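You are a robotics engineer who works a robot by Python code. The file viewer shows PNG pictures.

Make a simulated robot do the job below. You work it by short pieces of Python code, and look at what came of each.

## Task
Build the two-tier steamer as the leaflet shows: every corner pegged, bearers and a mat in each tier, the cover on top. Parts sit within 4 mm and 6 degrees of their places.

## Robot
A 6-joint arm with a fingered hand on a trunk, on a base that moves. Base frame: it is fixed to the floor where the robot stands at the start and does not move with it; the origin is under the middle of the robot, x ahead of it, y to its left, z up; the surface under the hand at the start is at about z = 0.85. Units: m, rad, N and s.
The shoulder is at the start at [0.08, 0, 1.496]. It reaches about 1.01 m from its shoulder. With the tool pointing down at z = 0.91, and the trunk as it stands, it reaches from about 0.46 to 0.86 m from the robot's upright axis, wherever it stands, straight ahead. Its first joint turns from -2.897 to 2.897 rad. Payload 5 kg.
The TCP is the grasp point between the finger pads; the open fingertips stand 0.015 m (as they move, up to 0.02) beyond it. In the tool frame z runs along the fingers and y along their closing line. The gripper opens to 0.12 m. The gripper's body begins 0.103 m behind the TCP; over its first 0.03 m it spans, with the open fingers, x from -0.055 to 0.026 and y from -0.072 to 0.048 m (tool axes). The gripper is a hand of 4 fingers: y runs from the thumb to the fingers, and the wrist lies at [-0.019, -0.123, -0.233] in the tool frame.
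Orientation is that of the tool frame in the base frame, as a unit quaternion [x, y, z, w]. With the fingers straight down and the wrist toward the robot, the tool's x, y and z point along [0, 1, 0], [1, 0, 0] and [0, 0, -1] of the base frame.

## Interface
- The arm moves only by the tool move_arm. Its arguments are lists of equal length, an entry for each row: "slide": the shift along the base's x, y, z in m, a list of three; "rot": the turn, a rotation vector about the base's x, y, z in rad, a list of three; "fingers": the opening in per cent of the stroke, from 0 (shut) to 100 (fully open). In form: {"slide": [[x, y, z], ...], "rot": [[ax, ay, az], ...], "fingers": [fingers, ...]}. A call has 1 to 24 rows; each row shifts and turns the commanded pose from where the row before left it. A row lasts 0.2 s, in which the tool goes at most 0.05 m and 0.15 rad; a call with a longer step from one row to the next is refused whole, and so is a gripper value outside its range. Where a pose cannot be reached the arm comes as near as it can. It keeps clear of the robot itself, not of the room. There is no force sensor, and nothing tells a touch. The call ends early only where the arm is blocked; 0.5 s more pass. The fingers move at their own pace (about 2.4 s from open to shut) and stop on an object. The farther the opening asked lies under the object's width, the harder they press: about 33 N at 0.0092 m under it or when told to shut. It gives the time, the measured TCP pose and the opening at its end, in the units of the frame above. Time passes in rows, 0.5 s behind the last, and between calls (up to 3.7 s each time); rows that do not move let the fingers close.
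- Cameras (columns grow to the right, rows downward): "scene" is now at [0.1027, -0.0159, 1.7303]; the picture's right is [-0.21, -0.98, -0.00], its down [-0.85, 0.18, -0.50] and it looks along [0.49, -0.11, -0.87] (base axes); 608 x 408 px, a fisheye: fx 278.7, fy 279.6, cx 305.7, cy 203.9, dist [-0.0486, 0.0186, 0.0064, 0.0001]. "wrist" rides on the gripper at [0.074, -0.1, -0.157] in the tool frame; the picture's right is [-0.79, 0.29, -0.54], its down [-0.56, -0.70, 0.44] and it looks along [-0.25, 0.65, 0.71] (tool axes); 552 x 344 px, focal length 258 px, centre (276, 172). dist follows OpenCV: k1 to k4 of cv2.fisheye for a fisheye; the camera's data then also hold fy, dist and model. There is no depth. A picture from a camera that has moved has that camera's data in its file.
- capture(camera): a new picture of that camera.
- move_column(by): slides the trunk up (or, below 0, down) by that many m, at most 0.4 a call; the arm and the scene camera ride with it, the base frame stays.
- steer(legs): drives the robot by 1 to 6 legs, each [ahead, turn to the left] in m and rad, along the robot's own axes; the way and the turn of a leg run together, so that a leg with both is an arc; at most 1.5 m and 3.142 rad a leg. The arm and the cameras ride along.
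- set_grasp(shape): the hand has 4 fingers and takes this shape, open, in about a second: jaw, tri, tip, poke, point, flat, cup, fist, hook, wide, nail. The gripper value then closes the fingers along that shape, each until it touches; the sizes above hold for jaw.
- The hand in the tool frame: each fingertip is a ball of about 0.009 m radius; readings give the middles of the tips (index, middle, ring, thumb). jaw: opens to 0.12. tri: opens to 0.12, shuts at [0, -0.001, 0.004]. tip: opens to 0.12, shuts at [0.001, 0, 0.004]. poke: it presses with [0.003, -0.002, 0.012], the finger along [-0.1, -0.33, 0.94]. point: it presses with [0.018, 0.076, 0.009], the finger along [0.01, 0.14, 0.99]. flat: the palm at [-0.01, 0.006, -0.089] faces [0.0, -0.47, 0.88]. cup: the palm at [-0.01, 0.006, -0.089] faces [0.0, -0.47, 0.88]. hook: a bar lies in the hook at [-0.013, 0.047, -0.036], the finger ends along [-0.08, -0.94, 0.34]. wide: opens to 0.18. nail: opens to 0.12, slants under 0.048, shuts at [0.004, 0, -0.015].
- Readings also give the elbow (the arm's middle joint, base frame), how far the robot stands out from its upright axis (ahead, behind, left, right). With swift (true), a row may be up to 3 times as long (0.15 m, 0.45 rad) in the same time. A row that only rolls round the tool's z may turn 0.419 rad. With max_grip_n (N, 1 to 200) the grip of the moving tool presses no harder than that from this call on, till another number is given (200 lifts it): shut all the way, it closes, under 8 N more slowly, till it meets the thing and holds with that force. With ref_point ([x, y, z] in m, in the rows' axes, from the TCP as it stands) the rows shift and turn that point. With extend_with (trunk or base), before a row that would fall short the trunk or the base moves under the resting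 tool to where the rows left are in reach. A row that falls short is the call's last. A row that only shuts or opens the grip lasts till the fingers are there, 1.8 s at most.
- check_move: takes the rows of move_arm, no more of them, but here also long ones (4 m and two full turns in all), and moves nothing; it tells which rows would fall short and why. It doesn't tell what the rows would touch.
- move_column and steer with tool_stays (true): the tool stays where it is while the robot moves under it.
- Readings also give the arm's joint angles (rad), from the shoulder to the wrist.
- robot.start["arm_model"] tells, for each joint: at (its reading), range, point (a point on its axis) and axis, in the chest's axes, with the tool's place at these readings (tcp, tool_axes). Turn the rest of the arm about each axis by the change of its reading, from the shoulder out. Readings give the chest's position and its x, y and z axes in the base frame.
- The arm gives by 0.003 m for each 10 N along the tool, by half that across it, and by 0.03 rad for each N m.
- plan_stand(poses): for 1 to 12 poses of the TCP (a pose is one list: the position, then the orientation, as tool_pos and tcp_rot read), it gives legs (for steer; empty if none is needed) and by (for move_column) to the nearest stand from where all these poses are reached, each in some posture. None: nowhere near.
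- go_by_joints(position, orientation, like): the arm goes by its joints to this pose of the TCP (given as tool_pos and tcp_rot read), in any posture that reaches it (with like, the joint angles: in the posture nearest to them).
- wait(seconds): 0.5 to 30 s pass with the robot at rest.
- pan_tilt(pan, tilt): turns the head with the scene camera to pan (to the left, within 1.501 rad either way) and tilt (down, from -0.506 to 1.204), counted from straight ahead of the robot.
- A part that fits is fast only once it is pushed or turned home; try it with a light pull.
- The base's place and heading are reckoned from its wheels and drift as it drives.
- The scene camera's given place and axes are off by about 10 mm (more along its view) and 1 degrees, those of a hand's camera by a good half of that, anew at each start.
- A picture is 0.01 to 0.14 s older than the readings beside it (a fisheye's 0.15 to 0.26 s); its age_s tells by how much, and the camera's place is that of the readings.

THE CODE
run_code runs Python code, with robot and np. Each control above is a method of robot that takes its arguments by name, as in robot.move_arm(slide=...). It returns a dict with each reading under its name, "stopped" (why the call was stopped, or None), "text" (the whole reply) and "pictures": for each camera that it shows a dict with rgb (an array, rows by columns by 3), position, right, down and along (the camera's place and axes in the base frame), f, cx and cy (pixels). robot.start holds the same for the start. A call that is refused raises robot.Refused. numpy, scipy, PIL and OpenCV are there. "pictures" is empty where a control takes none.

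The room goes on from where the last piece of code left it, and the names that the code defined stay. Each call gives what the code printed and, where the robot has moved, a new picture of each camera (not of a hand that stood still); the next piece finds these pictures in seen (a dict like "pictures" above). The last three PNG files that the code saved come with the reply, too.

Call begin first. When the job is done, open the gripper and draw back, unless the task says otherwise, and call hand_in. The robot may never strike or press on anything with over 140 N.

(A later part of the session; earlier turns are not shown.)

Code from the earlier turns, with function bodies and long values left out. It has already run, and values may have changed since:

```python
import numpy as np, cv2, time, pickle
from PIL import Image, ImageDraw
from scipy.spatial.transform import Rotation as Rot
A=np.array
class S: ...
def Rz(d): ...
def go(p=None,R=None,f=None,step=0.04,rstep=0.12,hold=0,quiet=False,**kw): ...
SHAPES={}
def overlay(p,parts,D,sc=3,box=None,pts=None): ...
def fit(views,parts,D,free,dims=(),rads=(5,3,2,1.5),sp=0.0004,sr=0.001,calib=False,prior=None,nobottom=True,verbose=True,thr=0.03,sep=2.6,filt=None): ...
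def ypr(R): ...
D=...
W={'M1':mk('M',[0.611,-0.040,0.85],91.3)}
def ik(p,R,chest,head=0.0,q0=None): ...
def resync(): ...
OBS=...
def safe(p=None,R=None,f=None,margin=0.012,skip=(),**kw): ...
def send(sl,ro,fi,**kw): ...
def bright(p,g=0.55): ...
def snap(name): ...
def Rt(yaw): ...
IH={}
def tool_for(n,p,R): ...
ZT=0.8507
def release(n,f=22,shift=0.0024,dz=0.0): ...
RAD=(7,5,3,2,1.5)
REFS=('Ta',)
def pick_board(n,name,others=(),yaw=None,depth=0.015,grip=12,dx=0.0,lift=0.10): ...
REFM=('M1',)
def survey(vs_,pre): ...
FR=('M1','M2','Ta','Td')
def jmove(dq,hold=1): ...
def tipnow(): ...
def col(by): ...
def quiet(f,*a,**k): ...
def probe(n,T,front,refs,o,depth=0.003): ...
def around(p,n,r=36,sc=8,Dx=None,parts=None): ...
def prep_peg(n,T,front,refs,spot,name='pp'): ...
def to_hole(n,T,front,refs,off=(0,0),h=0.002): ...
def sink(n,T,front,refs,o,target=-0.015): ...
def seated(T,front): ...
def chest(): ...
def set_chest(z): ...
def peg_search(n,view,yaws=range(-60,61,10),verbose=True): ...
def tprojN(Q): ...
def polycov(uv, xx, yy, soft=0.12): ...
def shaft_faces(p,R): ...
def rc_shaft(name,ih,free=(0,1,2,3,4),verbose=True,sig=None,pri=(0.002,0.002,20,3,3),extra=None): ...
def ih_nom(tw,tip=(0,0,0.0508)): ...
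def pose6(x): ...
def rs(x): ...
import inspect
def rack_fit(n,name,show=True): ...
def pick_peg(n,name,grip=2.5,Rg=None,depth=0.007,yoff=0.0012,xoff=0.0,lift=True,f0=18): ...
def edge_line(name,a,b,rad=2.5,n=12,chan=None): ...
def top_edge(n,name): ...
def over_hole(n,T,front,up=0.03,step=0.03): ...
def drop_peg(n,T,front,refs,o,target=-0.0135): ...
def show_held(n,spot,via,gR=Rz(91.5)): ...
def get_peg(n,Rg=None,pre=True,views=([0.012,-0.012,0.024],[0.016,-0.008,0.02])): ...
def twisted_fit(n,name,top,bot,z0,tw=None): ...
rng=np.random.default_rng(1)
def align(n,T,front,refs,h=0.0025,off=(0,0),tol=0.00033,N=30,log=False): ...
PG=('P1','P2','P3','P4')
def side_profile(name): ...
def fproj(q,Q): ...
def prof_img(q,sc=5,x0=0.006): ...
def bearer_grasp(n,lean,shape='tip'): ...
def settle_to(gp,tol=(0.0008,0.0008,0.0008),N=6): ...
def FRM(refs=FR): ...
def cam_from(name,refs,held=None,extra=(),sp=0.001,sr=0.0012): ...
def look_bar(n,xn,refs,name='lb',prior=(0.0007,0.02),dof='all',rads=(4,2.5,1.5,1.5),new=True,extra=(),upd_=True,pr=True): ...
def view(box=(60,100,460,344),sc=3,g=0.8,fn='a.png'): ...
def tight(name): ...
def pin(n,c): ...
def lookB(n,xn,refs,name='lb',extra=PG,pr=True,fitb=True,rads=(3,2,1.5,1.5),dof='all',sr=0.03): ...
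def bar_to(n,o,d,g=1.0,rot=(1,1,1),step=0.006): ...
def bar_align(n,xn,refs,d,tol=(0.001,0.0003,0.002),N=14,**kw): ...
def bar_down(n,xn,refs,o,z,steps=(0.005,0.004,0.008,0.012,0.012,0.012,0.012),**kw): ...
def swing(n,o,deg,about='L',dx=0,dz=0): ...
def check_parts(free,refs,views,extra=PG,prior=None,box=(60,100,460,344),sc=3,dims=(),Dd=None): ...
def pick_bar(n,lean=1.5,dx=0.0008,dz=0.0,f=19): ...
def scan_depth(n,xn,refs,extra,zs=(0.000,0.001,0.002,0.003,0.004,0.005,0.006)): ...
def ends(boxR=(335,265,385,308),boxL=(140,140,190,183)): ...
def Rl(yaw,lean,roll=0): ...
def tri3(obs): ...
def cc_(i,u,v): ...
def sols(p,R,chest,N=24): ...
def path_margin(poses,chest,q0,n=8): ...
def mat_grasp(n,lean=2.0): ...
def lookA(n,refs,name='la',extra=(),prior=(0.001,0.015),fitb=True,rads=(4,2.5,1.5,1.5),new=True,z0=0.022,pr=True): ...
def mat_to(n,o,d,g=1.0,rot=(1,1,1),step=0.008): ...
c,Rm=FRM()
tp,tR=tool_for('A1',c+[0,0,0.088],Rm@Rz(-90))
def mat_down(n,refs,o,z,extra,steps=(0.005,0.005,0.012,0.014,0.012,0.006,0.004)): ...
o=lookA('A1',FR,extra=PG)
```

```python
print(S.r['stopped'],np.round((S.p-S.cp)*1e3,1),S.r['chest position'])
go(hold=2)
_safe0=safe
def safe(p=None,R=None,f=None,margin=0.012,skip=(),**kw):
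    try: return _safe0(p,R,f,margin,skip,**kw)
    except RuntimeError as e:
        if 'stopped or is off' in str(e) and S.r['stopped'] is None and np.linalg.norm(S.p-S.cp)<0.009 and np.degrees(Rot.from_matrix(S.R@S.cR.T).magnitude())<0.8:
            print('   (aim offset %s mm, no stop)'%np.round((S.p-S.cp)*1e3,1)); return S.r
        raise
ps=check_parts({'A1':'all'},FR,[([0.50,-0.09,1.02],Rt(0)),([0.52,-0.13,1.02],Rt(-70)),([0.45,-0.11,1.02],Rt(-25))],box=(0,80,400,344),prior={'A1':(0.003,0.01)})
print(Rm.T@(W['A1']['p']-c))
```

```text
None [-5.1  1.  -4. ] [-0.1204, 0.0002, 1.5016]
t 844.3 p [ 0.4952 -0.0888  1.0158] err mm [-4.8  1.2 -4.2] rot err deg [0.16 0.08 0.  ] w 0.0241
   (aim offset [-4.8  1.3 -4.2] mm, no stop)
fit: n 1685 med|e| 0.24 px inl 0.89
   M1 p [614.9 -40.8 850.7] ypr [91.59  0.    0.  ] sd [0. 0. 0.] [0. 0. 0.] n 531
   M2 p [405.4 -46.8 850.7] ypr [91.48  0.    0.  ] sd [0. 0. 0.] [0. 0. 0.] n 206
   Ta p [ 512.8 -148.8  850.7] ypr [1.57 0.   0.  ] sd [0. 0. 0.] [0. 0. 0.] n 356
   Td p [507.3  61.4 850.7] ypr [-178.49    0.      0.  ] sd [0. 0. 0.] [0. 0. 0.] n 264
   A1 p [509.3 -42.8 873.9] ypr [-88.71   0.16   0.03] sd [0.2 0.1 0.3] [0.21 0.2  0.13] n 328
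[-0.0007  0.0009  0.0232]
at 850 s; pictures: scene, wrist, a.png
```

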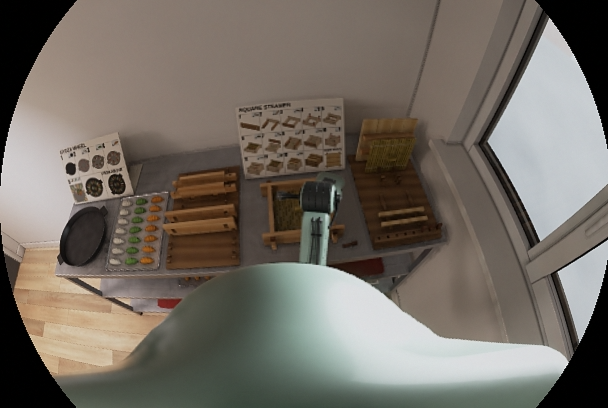

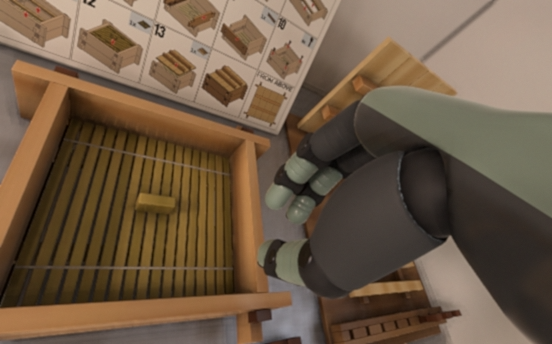

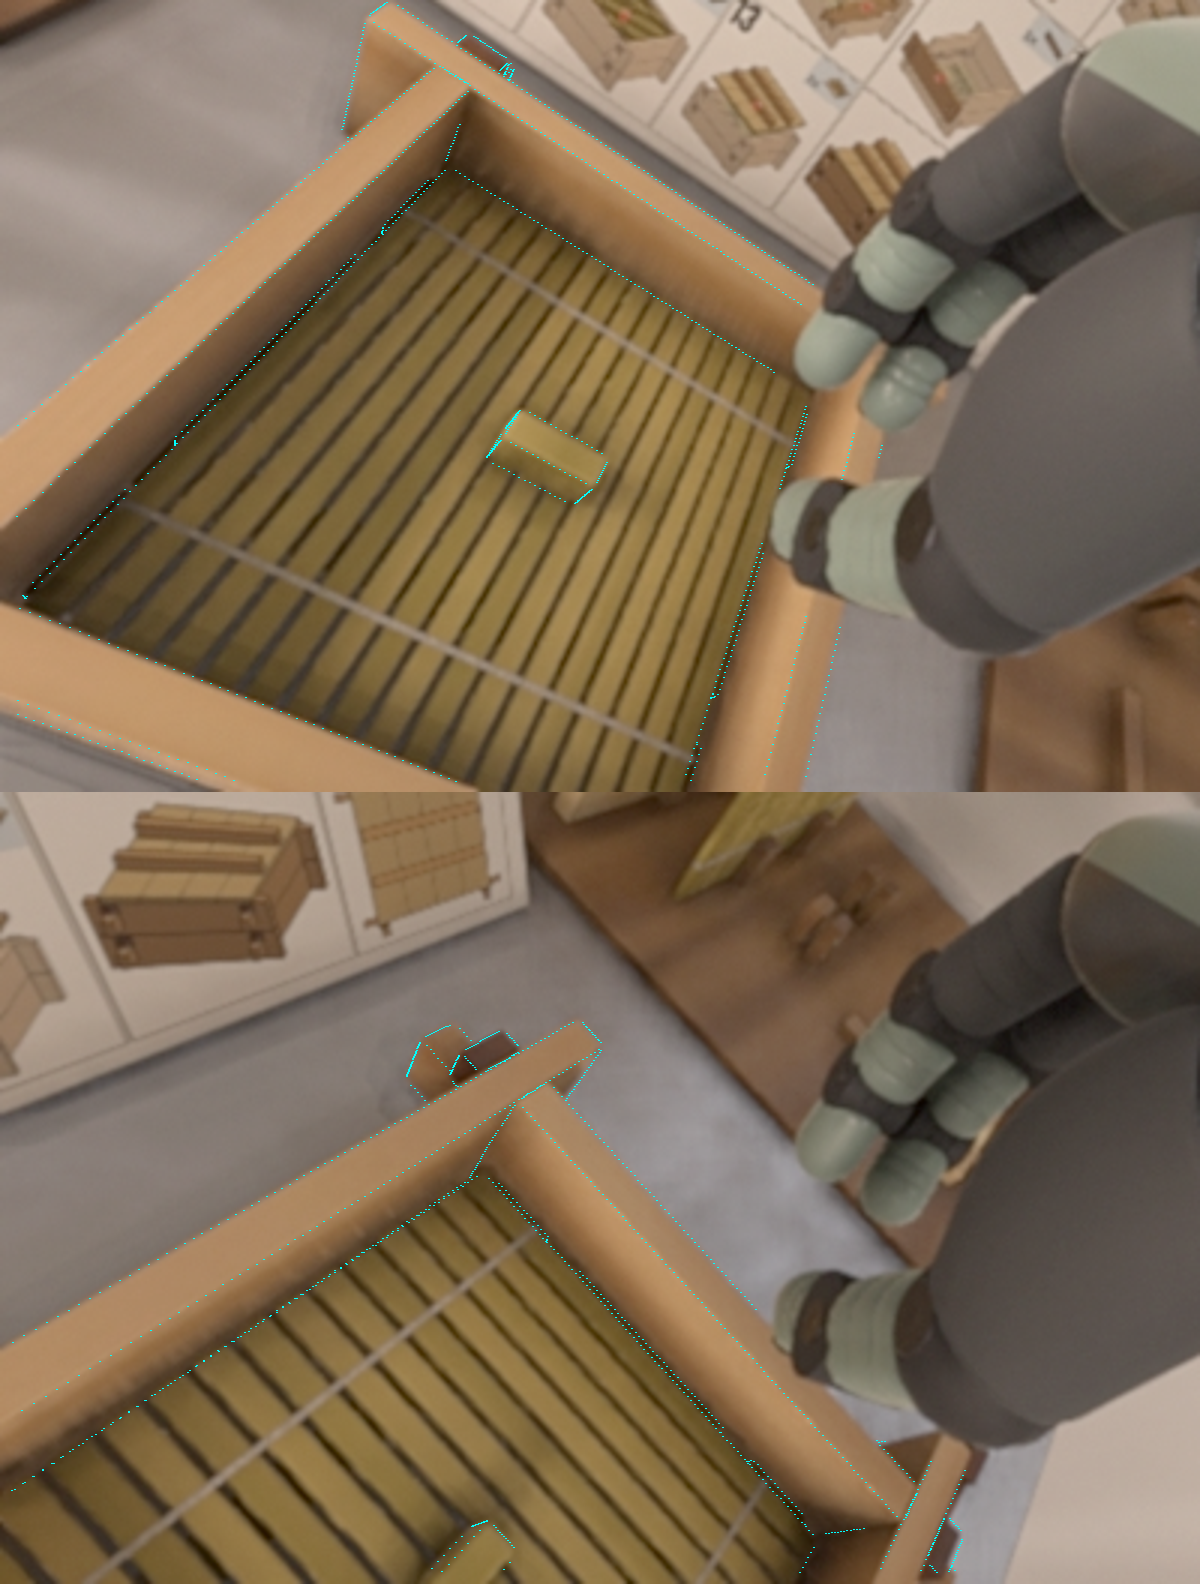

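```python
D['At']=0.004; W['A1']['p'][2]-=0.001
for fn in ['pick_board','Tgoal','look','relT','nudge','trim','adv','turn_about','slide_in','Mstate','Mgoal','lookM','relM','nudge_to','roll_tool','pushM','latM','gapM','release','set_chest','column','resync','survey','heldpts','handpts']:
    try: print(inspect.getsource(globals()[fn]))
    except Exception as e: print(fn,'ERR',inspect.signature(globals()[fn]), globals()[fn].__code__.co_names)
print(REFS,REFM)
```

```text
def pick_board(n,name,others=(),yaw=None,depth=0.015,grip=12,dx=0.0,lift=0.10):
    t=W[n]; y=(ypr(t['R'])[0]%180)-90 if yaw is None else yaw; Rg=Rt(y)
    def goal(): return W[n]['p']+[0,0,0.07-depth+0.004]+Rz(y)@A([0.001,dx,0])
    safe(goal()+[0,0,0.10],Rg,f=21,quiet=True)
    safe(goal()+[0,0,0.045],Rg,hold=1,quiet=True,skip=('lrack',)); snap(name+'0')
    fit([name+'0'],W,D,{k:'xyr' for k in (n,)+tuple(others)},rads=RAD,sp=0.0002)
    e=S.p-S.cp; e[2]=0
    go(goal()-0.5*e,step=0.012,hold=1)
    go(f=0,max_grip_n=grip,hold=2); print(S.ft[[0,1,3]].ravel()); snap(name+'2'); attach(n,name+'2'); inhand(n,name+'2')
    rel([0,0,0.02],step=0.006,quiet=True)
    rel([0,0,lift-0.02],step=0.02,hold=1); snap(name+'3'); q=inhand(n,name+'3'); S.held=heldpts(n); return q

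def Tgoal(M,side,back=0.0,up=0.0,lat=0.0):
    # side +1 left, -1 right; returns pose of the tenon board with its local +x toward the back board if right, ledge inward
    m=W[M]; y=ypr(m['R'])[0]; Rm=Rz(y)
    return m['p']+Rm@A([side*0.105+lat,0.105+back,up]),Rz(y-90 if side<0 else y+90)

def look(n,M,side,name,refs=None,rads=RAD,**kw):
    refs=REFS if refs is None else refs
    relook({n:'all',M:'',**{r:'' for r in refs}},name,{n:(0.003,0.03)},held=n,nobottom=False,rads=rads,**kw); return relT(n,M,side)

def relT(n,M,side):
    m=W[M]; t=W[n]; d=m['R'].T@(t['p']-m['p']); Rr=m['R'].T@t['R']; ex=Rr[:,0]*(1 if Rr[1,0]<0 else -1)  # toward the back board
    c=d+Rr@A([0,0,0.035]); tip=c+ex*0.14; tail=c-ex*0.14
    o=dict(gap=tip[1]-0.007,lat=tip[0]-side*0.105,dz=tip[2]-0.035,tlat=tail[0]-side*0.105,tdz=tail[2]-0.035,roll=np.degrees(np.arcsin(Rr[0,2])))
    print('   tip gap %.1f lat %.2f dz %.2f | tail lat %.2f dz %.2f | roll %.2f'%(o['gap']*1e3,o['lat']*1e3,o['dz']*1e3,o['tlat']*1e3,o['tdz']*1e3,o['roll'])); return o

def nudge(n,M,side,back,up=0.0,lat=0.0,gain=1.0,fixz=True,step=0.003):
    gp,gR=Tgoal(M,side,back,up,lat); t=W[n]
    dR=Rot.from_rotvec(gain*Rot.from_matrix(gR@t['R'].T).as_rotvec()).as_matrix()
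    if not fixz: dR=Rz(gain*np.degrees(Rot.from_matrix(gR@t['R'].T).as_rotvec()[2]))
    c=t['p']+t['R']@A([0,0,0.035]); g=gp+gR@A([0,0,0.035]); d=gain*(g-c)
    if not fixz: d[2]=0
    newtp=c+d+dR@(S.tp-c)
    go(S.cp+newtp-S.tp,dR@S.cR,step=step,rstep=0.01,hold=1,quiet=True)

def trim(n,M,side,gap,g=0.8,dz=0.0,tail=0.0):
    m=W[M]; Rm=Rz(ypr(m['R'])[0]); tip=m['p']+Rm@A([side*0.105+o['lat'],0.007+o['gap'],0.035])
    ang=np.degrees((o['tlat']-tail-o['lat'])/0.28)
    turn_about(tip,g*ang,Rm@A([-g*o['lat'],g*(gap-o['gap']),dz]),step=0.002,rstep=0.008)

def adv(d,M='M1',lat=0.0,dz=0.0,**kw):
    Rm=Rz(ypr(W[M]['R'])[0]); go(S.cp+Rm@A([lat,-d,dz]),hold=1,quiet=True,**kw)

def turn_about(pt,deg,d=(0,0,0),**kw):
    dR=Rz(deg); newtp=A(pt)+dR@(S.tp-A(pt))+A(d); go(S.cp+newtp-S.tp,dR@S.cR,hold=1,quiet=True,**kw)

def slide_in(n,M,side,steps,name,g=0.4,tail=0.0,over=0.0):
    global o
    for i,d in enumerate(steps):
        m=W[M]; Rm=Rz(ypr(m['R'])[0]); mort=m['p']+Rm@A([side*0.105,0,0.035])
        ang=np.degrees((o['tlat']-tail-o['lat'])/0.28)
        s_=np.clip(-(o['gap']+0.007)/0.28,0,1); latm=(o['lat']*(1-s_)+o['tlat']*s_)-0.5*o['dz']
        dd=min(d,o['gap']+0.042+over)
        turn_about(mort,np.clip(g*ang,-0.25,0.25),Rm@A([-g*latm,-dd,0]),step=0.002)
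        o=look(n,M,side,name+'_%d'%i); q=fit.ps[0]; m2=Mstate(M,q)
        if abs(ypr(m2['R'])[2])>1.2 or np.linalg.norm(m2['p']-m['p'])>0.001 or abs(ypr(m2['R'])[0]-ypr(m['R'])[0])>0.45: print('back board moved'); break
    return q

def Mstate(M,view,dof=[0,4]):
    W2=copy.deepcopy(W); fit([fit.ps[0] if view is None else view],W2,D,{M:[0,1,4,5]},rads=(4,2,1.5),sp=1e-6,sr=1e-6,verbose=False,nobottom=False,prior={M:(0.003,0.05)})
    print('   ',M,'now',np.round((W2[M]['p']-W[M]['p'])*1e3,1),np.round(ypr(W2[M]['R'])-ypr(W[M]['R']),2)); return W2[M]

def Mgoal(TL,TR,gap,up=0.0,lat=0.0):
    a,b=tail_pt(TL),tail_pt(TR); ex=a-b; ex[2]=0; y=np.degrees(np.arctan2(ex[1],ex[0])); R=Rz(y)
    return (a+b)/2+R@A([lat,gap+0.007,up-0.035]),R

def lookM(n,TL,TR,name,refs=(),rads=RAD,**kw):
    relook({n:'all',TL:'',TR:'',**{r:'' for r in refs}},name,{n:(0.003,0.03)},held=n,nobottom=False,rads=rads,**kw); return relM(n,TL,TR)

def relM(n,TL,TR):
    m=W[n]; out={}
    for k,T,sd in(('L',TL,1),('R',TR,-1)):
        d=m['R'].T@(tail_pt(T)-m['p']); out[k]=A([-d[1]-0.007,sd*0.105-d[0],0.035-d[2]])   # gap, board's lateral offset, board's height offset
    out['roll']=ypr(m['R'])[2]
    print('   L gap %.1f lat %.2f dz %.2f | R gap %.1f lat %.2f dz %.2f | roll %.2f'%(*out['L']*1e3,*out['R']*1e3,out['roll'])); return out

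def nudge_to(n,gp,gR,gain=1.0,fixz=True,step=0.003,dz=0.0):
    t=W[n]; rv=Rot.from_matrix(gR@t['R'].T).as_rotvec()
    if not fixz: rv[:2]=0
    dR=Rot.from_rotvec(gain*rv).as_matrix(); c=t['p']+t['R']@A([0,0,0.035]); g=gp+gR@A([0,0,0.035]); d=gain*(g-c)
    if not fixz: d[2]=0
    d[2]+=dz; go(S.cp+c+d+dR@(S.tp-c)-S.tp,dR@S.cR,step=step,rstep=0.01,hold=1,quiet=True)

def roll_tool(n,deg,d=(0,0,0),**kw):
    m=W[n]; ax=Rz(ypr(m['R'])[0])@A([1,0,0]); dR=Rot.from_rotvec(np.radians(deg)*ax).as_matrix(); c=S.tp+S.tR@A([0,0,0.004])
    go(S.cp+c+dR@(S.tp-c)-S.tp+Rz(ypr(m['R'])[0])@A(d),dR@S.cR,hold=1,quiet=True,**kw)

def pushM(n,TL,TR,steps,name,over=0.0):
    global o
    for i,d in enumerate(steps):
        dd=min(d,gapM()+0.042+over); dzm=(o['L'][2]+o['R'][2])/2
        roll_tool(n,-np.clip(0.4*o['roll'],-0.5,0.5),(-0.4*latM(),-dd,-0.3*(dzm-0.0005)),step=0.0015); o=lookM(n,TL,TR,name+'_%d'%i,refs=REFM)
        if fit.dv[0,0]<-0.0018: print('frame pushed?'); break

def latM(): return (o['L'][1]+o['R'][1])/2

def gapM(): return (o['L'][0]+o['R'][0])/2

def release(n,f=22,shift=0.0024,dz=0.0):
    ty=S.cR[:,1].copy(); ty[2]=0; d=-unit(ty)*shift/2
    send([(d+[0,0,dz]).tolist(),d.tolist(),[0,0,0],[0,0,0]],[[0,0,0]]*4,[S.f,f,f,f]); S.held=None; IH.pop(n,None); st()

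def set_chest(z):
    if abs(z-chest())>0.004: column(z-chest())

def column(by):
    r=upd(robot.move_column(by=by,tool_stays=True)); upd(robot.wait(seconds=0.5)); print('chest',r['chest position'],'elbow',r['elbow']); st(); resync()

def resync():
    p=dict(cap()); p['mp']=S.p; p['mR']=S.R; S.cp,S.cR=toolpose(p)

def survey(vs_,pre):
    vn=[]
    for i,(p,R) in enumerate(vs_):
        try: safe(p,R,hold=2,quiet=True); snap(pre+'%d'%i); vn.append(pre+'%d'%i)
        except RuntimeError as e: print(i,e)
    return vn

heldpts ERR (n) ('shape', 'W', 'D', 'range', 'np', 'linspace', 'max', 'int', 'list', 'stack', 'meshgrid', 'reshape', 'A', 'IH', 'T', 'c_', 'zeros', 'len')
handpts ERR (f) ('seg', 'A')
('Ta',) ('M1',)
at 850 s; pictures: none, as the robot has not moved
```

```python
for bx in (-0.12,-0.2):
  for cz in (1.50,1.56):
    out=[]
    for p,y in (([0.46,-0.149,0.985],-88.5),([0.513,-0.149,0.98],-88.5),([0.455,0.061,0.985],-88.5),([0.507,0.061,0.98],-88.5),([0.51,0.15,0.91],91),([0.51,0.15,0.91],-88.5),([0.68,0.34,0.92],0),([0.355,-0.047,0.98],0),([0.615,-0.04,1.0],0)):
        q,m,_=ik(A(p),Rt(y),A([bx,0,cz])); out.append(round(m,2))
    print(bx,cz,out)
col(0.005); go(hold=2)
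vn=survey([(A([0.47,0.20,1.03]),Rt(0)),(A([0.56,0.30,1.03]),Rt(0)),(A([0.64,0.26,1.03]),Rt(-20)),(A([0.62,0.36,1.03]),Rt(-35))],'lr')
LR=('M3','M4','Tb','Tc'); Wl={k:W[k] for k in LR}
ps=fit(vn,Wl,D,{k:'xyr' for k in LR},rads=RAD,sp=0.0005)
a=[overlay(bright(p,0.8),Wl,D,2,(0,0,400,344)) for p in ps]
Image.fromarray(np.vstack([np.hstack(a[:2]),np.hstack(a[2:4])])).save('a.png')
```

```text
-0.12 1.5 [np.float64(0.18), np.float64(0.24), np.float64(-0.06), np.float64(0.03), np.float64(0.41), np.float64(0.16), -9, np.float64(0.32), np.float64(0.76)]
-0.12 1.56 [np.float64(0.3), np.float64(0.36), np.float64(0.06), np.float64(0.15), np.float64(0.57), np.float64(0.36), -9, np.float64(0.47), np.float64(0.92)]
-0.2 1.5 [np.float64(0.26), np.float64(0.35), np.float64(0.06), np.float64(0.19), np.float64(0.39), -9, -9, np.float64(0.5), np.float64(0.9)]
-0.2 1.56 [np.float64(0.39), np.float64(0.49), np.float64(0.2), np.float64(0.34), -9, -9, -9, np.float64(0.65), np.float64(0.99)]
t 851.1 p [ 0.4457 -0.1094  1.0251] err mm [-4.3  0.6  0.1] rot err deg [ 0.44 -0.25  0.01] w 0.0241
   (aim offset [-5.8  2.   2.3] mm, no stop)
fit: n 3229 med|e| 0.22 px inl 0.86
   M3 p [466.  334.1 861.7] ypr [91.42  0.    0.  ] sd [0.3 0.3 0. ] [0.   0.   0.09] n 227
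   M4 p [519.9 335.7 861.1] ypr [91.46  0.    0.  ] sd [0.3 0.3 0. ] [0.   0.   0.05] n 570
   Tb p [627.5 338.7 860.9] ypr [91.53  0.    0.  ] sd [0.3 0.3 0. ] [0.   0.   0.05] n 1301
   Tc p [682.2 340.1 860.7] ypr [91.48  0.    0.  ] sd [0.3 0.3 0. ] [0.   0.   0.05] n 1131
at 858 s; pictures: scene, wrist, a.png
```

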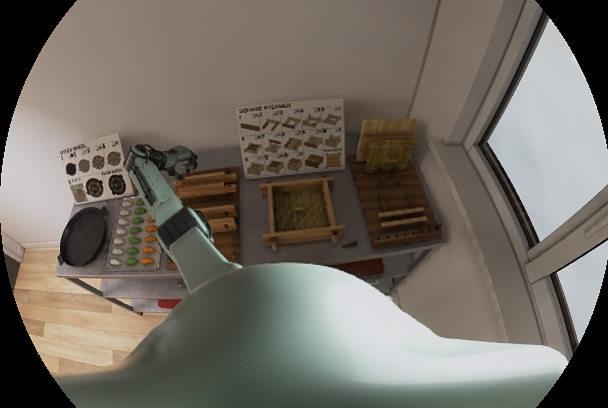

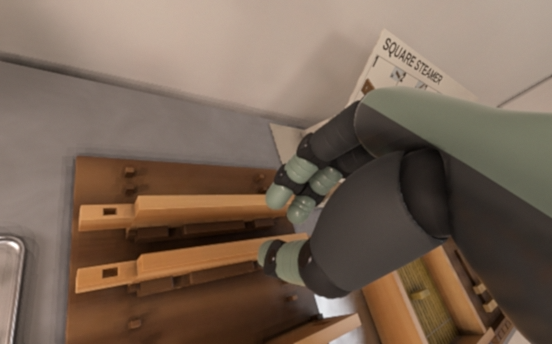

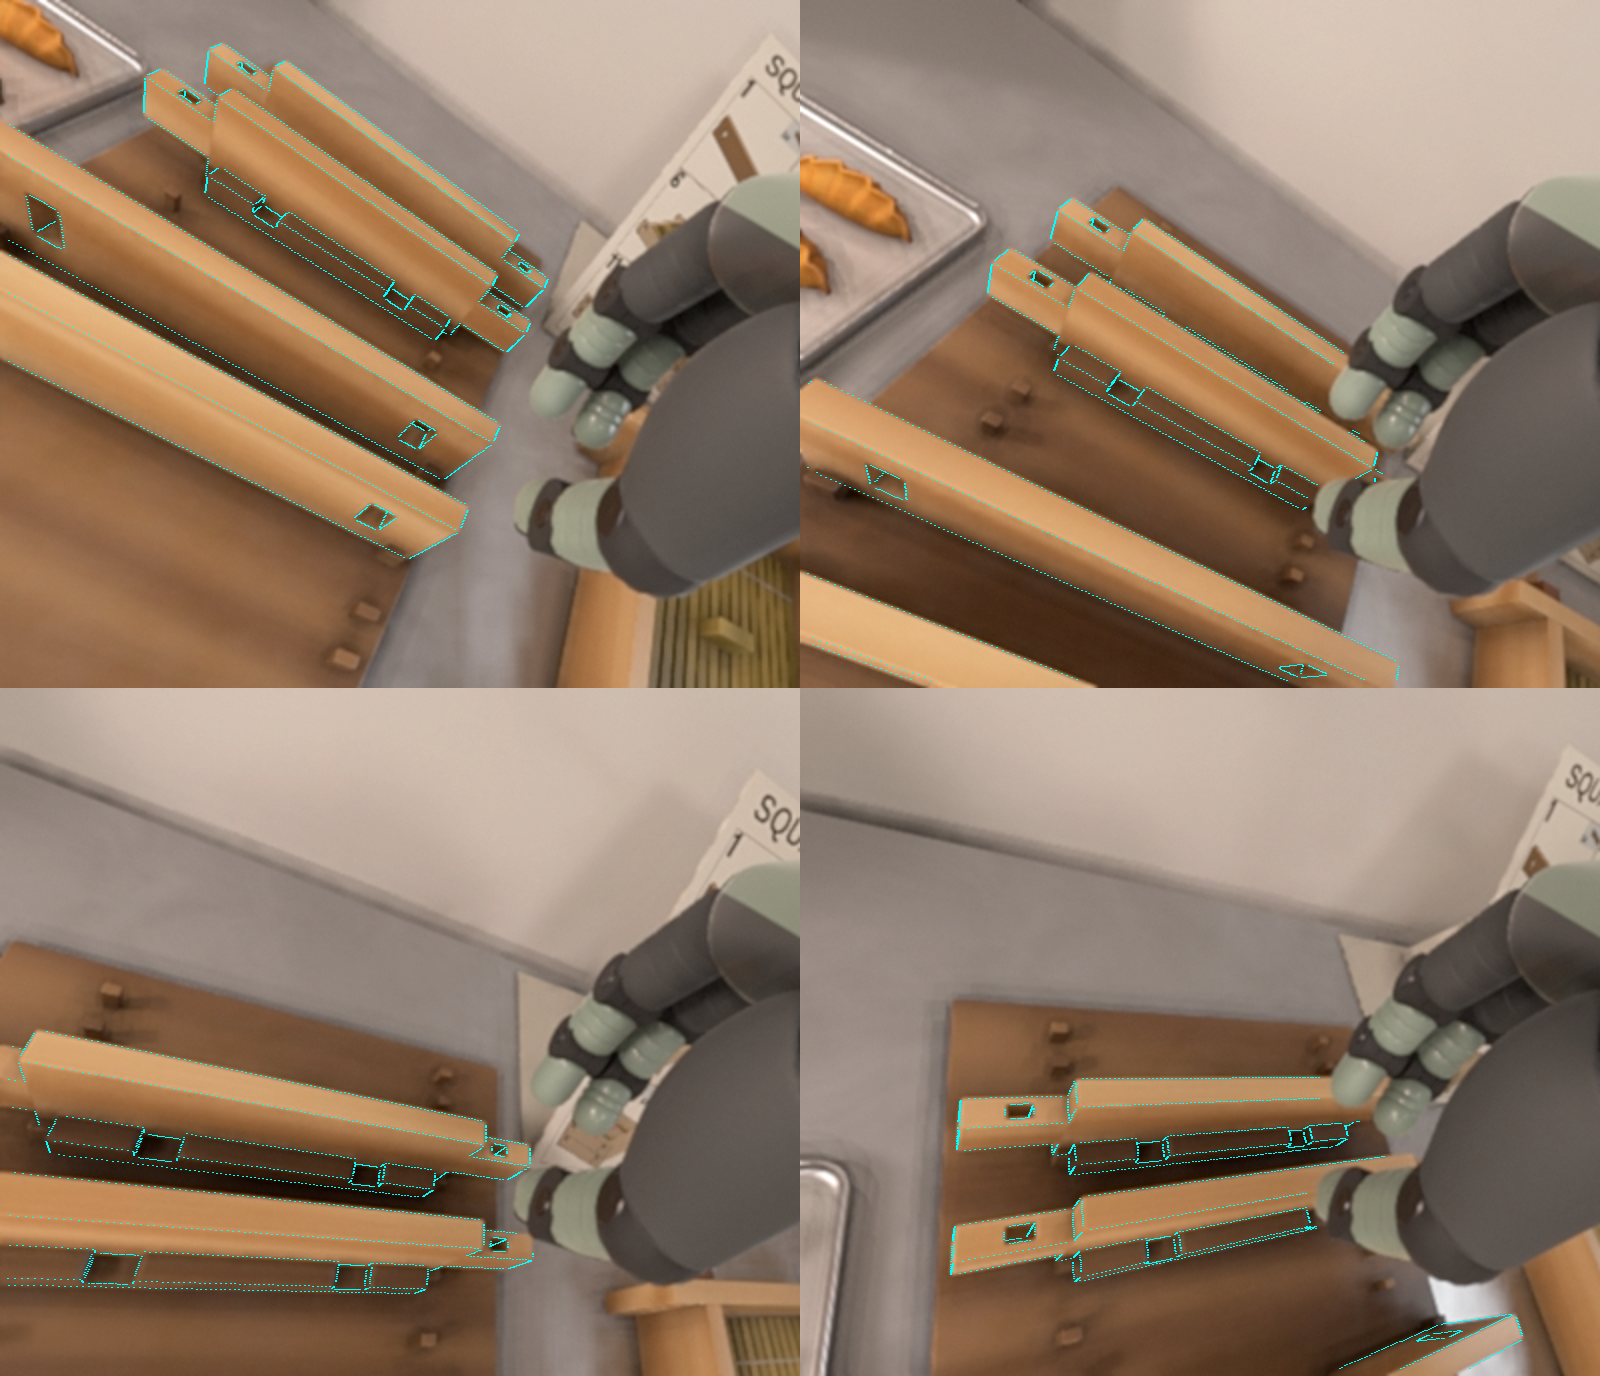

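```python
safe(A([0.50,0.30,1.05]),Rt(0),hold=2,quiet=True); set_chest(1.46); go(hold=2); col(-0.005); go(hold=2); resync(); go(hold=2)
for k in LR: W[k]['p'][2]=0.861
q=pick_board('M3','pm3',others=('M4',),lift=0.10)
Image.fromarray(overlay(bright(q,0.8),{k:W[k] for k in LR},D,2.5 if 0 else 2,(0,0,552,344))).save('a.png')
```

```text
chest [-0.1175, 0.0002, 1.4647] elbow [0.1182, 0.1097, 1.106]
t 861.8 p [0.4966 0.3016 1.0509] err mm [-3.4  1.6  0.9] rot err deg [ 0.49  0.08 -0.31] w 0.0241
t 862.4 p [0.4966 0.3015 1.0509] err mm [-0.  -0.2 -0.1] rot err deg [0.07 0.11 0.07] w 0.0241
t 863.8 p [0.4963 0.3018 1.0468] err mm [-0.3  0.1  0.8] rot err deg [-0.09  0.11  0.07] w 0.0241
t 864.5 p [0.4963 0.3018 1.0468] err mm [1.  0.3 1.1] rot err deg [-0.04  0.07  0.02] w 0.0241
fit: n 351 med|e| 0.19 px inl 0.87
   M3 p [465.9 334.  861. ] ypr [91.32  0.    0.  ] sd [0.3 0.3 0. ] [0.   0.   0.09] n 207
   M4 p [520.  335.5 861. ] ypr [91.36  0.    0.  ] sd [0.6 0.4 0. ] [0.  0.  0.3] n 144
t 867.4 p [0.4684 0.3344 0.919 ] err mm [ 1.2 -0.6 -1. ] rot err deg [-0.04  0.08  0.03] w 0.0253
t 869.1 p [0.4683 0.3341 0.9191] err mm [ 1.1 -0.9 -0.9] rot err deg [-0.04  0.08  0.03] w 0.0084
[ 0.0122  0.0114  0.0053 -0.0109  0.0107  0.0045  0.0002 -0.0166  0.0033]
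fit: n 325 med|e| 0.17 px inl 0.94
   M3 p [467.1 333.4 861.2] ypr [91.17  0.14 -0.13] sd [0.2 0.1 0.2] [0.16 0.2  0.11] n 325
   in hand [-1.  -4.5 58. ] [89.63  0.03  2.8 ]
t 871.7 p [0.4697 0.3362 1.0222] err mm [2.5 1.2 2.2] rot err deg [-0.04  0.08  0.03] w 0.0085
fit: n 281 med|e| 0.25 px inl 0.90
   M3 p [468.7 335.4 963.9] ypr [89.96 -0.95 -0.51] sd [0.2 0.1 0.3] [0.17 0.23 0.12] n 281
   in hand [ 0.3 -3.9 58.2] [88.43 -0.83  2.42]
at 872 s; pictures: scene, wrist, a.png
```

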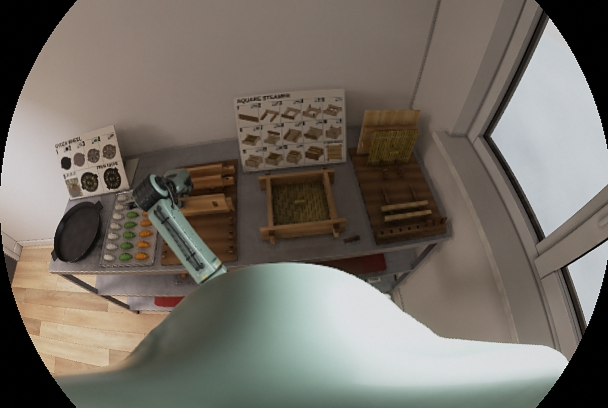

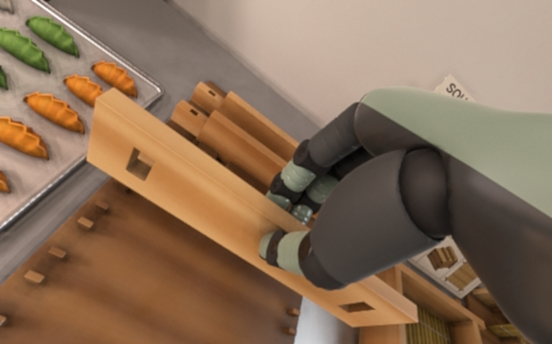

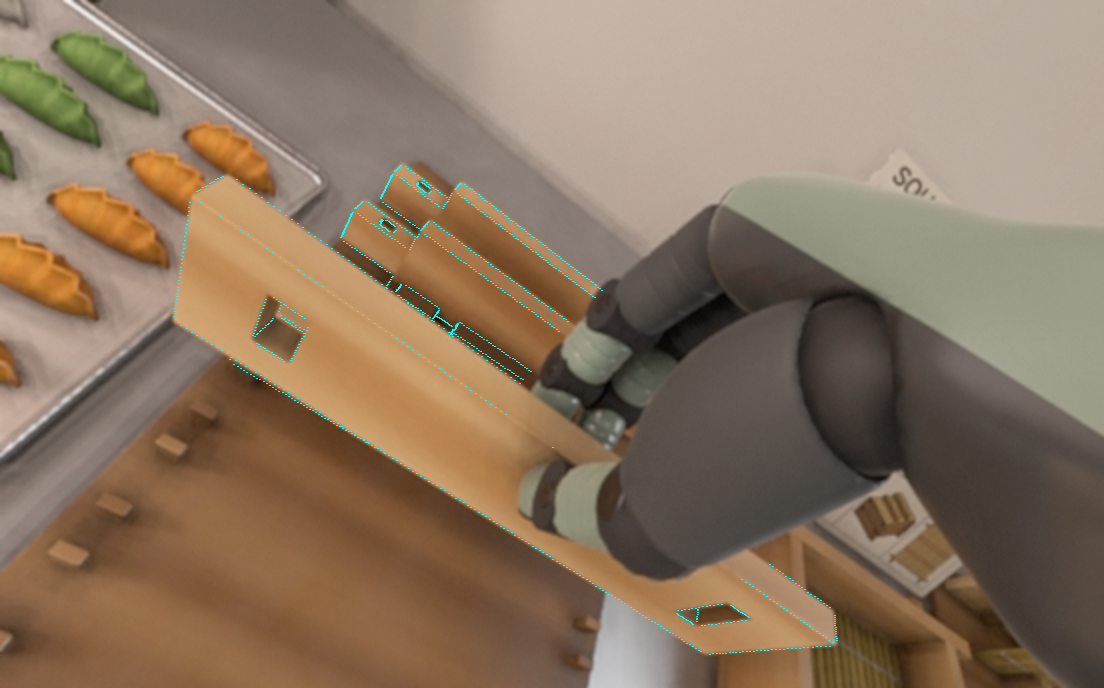

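```python
def lookP(n,gp,gR,refs,name='lp',extra=(),prior=(0.002,0.025),rads=RAD,new=True,pr=True,joint=True):
    if new: snap(name); tight(name)
    q,Wr=cam_from(name,refs,n,extra)
    q=dict(fit([q],Wr,D,{n:'all'},rads=rads,sp=1e-6,sr=1e-6,nobottom=False,prior={n:prior},verbose=False)[0]); k=len(fit.e)
    IH[n]=(S.tR.T@(W[n]['p']-S.tp),S.tR.T@W[n]['R'])
    Rm=FRM(FR)[1]; d=Rm.T@(W[n]['p']-gp); rv=Rm.T@np.degrees(Rot.from_matrix(W[n]['R']@gR.T).as_rotvec())
    if pr: print('  ',name,'med %.2f/%.2f'%(q['med'],np.median(abs(fit.e))),k,'d',np.round(d*1e3,2),'rot xyz',np.round(rv,2),'in hand',np.round(IH[n][0]*1e3,1),'dcam',np.round(q['dv'][:3]*1e3,1))
    S.pv=q; S.Wr=Wr; return dict(d=d,a=rv,Rm=Rm)
EX1=PG+('A1',)
gM3=(W['M1']['p']+[0,0,0.07],W['M1']['R'].copy())
tp,tR=tool_for('M3',A([0.52,0.15,0.97]),gM3[1]); safe(tp,tR,step=0.03,quiet=True)
tp,tR=tool_for('M3',gM3[0]+[0,0,0.04],gM3[1]); safe(tp,tR,step=0.03,hold=1,quiet=True)
tp,tR=tool_for('M3',gM3[0]+[0,0,0.012],gM3[1]); safe(tp,tR,step=0.01,hold=2,margin=0.004)
o=lookP('M3',*gM3,FR,extra=EX1); view((0,40,480,344),sc=3)
```

```text
t 876.9 p [ 0.6178 -0.0421  0.9917] err mm [ 1.5 -1.9  0.7] rot err deg [-0.31 -0.01  0.18] w 0.0085
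   lp med 0.36/0.14 333 d [ 0.32 -2.61 11.15] rot xyz [-0.26  0.06 -0.21] in hand [ 0.5 -4.1 58.1] dcam [-0.6 -0.3 -1.2]
at 877 s; pictures: scene, wrist, a.png
```

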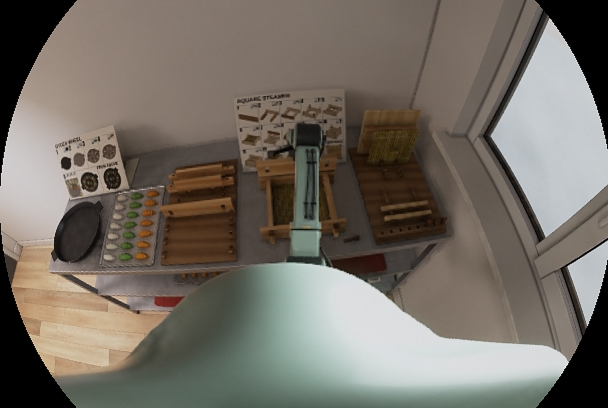

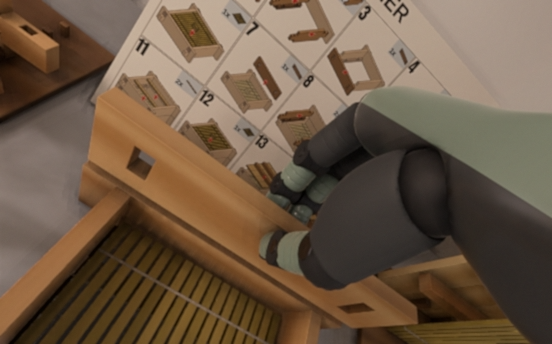

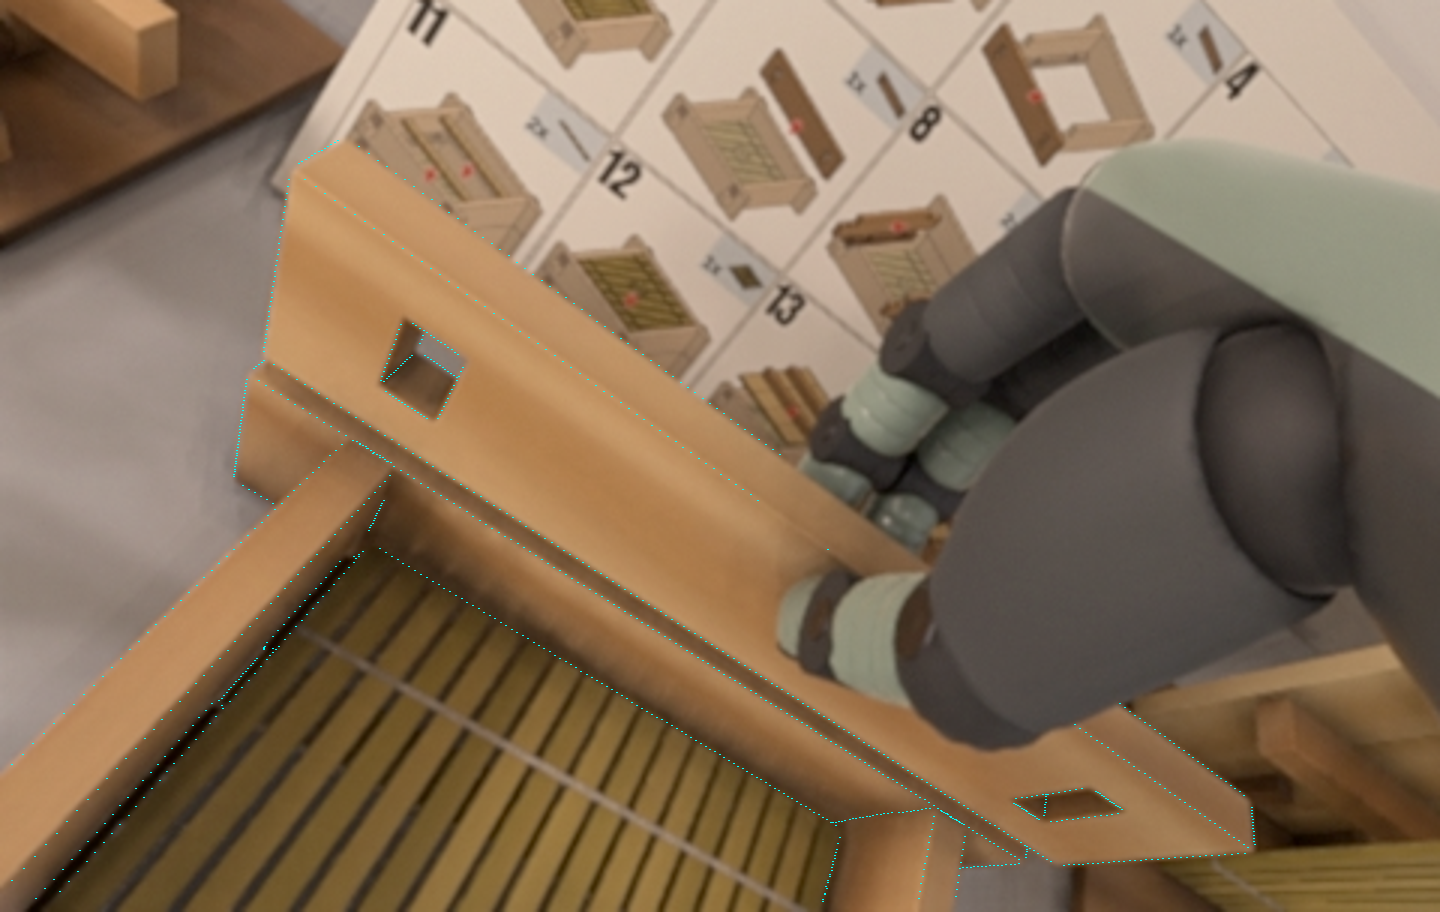

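```python
def part_to(n,o,d,g=1.0,rot=(1,1,1),step=0.006,hold=2):
    dR=Rot.from_rotvec(o['Rm']@(-np.radians(o['a'])*A(rot))).as_matrix(); c=W[n]['p']; mv=g*(o['Rm']@(A(d)-o['d']))
    go(S.cp+c+mv+dR@(S.tp-c)-S.tp,dR@S.cR,step=step,rstep=0.02,hold=hold,quiet=True)
def part_align(n,g,refs,d,tol=(0.0004,0.0004,0.001),N=12,rtol=0.2,**kw):
    o=lookP(n,*g,refs,pr=False,**kw); hist=[]
    for i in range(N):
        e=o['d']-A(d); ra=np.abs(o['a']*A([1,0.4,1])).max()
        if (np.abs(e)<A(tol)).all() and ra<rtol: break
        if ra>rtol or np.abs(e).max()>0.0025: part_to(n,o,d,g=0.8,rot=(0.7,0.7,0.7),step=0.004,hold=1); hist=[]
        else:
            hist.append(o['Rm'].T@S.cp-e); go(o['Rm']@(np.mean(hist[-6:],0)+(rng.normal(0,0.00015,3) if len(hist)>3 else 0)),step=0.004,hold=1,quiet=True)
        o=lookP(n,*g,refs,pr=False,**kw)
    print('   aligned',i,'d',np.round(o['d']*1e3,2),'rot',np.round(o['a'],2)); return o
o=part_align('M3',gM3,FR,[-0.0004,0,0.003],extra=EX1)
col(-(o['d'][2]-0.0005)); o=lookP('M3',*gM3,FR,extra=EX1)
col(-0.0012); o=lookP('M3',*gM3,FR,extra=EX1); view((0,40,480,344),sc=3)
```

```text
aligned 11 d [0.11 0.67 3.57] rot [ 0.32 -0.17  0.01]
   lp med 0.42/0.23 300 d [-0.32  0.65  0.68] rot xyz [ 0.17 -0.3  -0.09] in hand [-0.3 -4.5 57.9] dcam [-1.1 -1.4 -1.9]
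   lp med 0.37/0.20 270 d [ 0.07  0.14 -0.4 ] rot xyz [-0.2  -0.22 -0.06] in hand [-0.7 -4.7 57.6] dcam [-0.4 -0.6 -1.6]
at 885 s; pictures: scene, wrist, a.png
```

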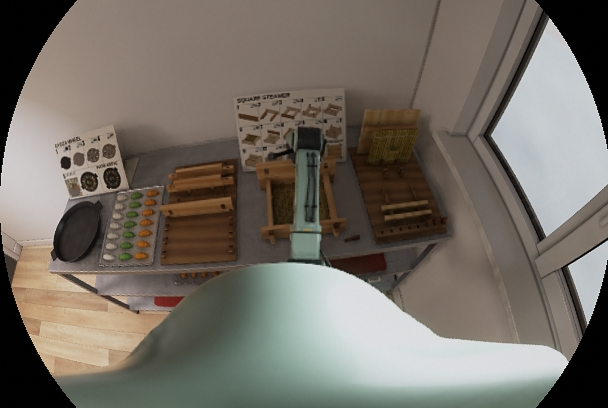

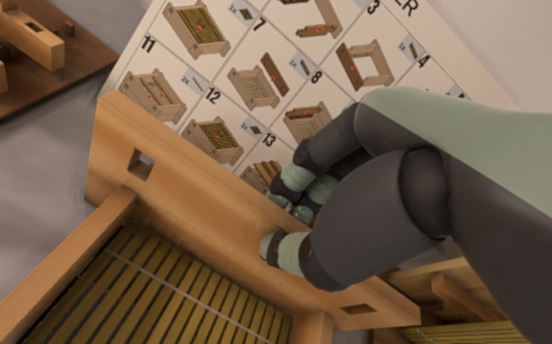

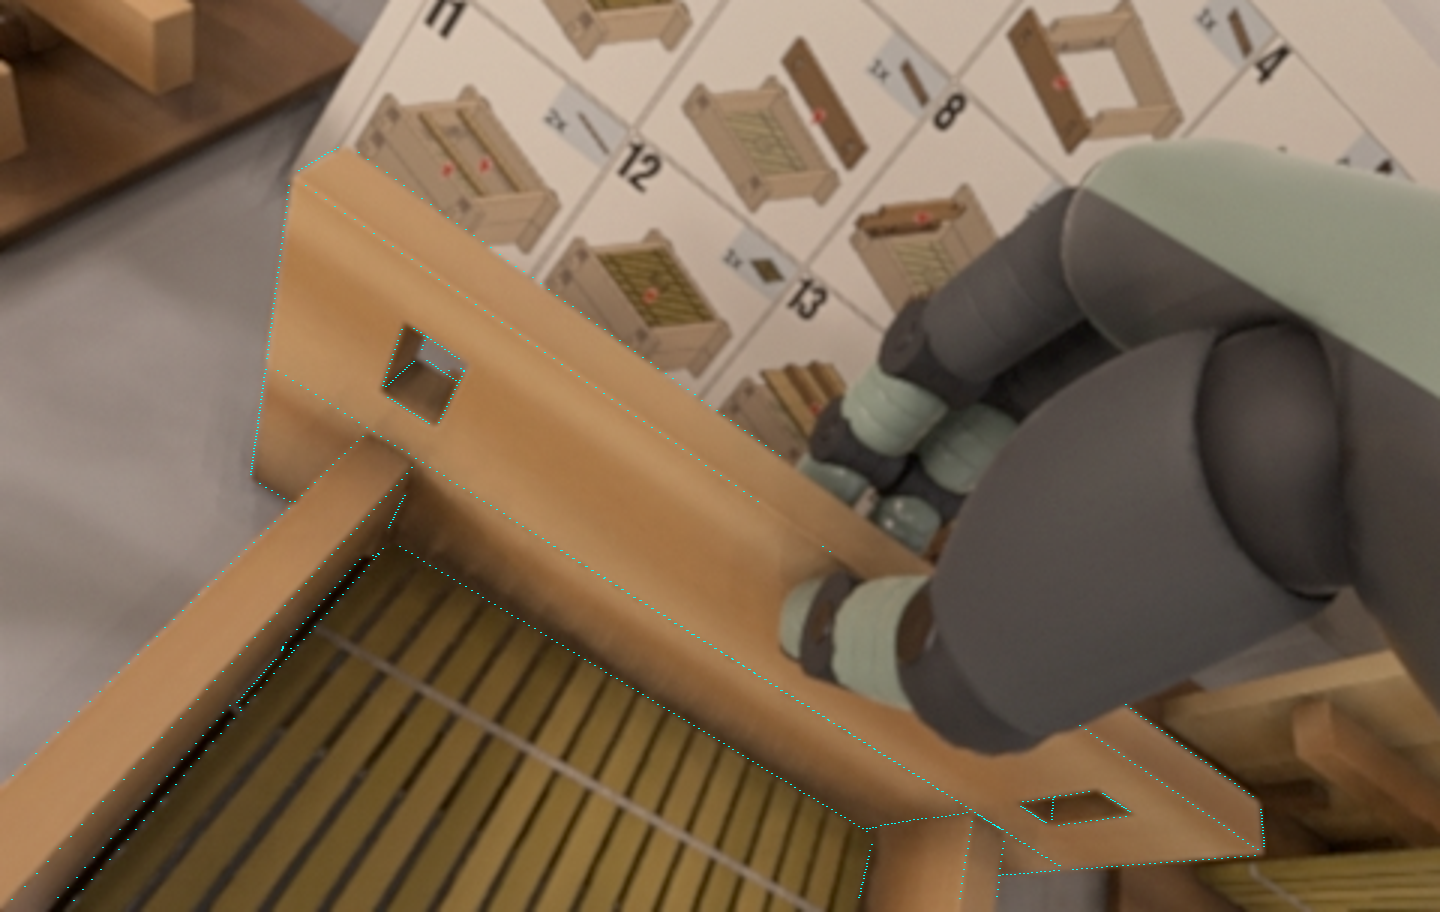

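```python
release('M3',f=22,shift=0.0012)
snap('r1'); tight('r1'); q,Wr=cam_from('r1',FR,None,EX1+('M3',)); W['M3']['R']=Rz(ypr(W['M3']['R'])[0]); W['M3']['p'][2]=ZT+0.07
fit([q],Wr,D,{'M3':[0,1,4,5]},rads=RAD,sp=1e-6,sr=1e-6,nobottom=False,prior={'M3':(0.003,0.05)}); print(S.ft[[0,1,3]])
col(0.035); col(0.03)
W['M3']['R']=Rz(ypr(W['M3']['R'])[0])
OBS['M3']=A([[0.604,-0.184,0.85],[0.626,0.1,0.992]])
ps=check_parts({'M3':'xyr'},FR,[([0.58,-0.05,1.06],Rt(0)),([0.55,-0.13,1.05],Rt(-50)),([0.52,-0.02,1.05],Rt(-25))],extra=EX1,box=(0,60,400,344))
print(Rm.T@(W['M3']['p']-gM3[0]))
```

```text
t 887.1 p [ 0.6162 -0.0388  0.9798] err mm [1.  0.2 0.2] rot err deg [-0.04  0.02  0.1 ] w 0.0264
fit: n 282 med|e| 0.26 px inl 0.79
   M3 p [614.7 -40.8 920.7] ypr [91.61  0.01 -0.2 ] sd [0.2 0.1 0. ] [0.   0.23 0.04] n 282
[[ 0.0115  0.0214  0.005 ]
 [-0.0116  0.0221  0.0046]
 [ 0.0004 -0.0241  0.003 ]]
fit: n 948 med|e| 0.21 px inl 0.87
   M1 p [614.9 -40.8 850.7] ypr [91.59  0.    0.  ] sd [0. 0. 0.] [0. 0. 0.] n 144
   M2 p [405.4 -46.8 850.7] ypr [91.48  0.    0.  ] sd [0. 0. 0.] [0. 0. 0.] n 0
   Ta p [ 512.8 -148.8  850.7] ypr [1.57 0.   0.  ] sd [0. 0. 0.] [0. 0. 0.] n 187
   Td p [507.3  61.4 850.7] ypr [-178.49    0.      0.  ] sd [0. 0. 0.] [0. 0. 0.] n 213
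   M3 p [615.  -40.8 920.7] ypr [91.55  0.    0.  ] sd [0.2 0.1 0. ] [0.   0.   0.09] n 404
[0.0001 0.     0.    ]
at 894 s; pictures: scene, wrist, a.png
```

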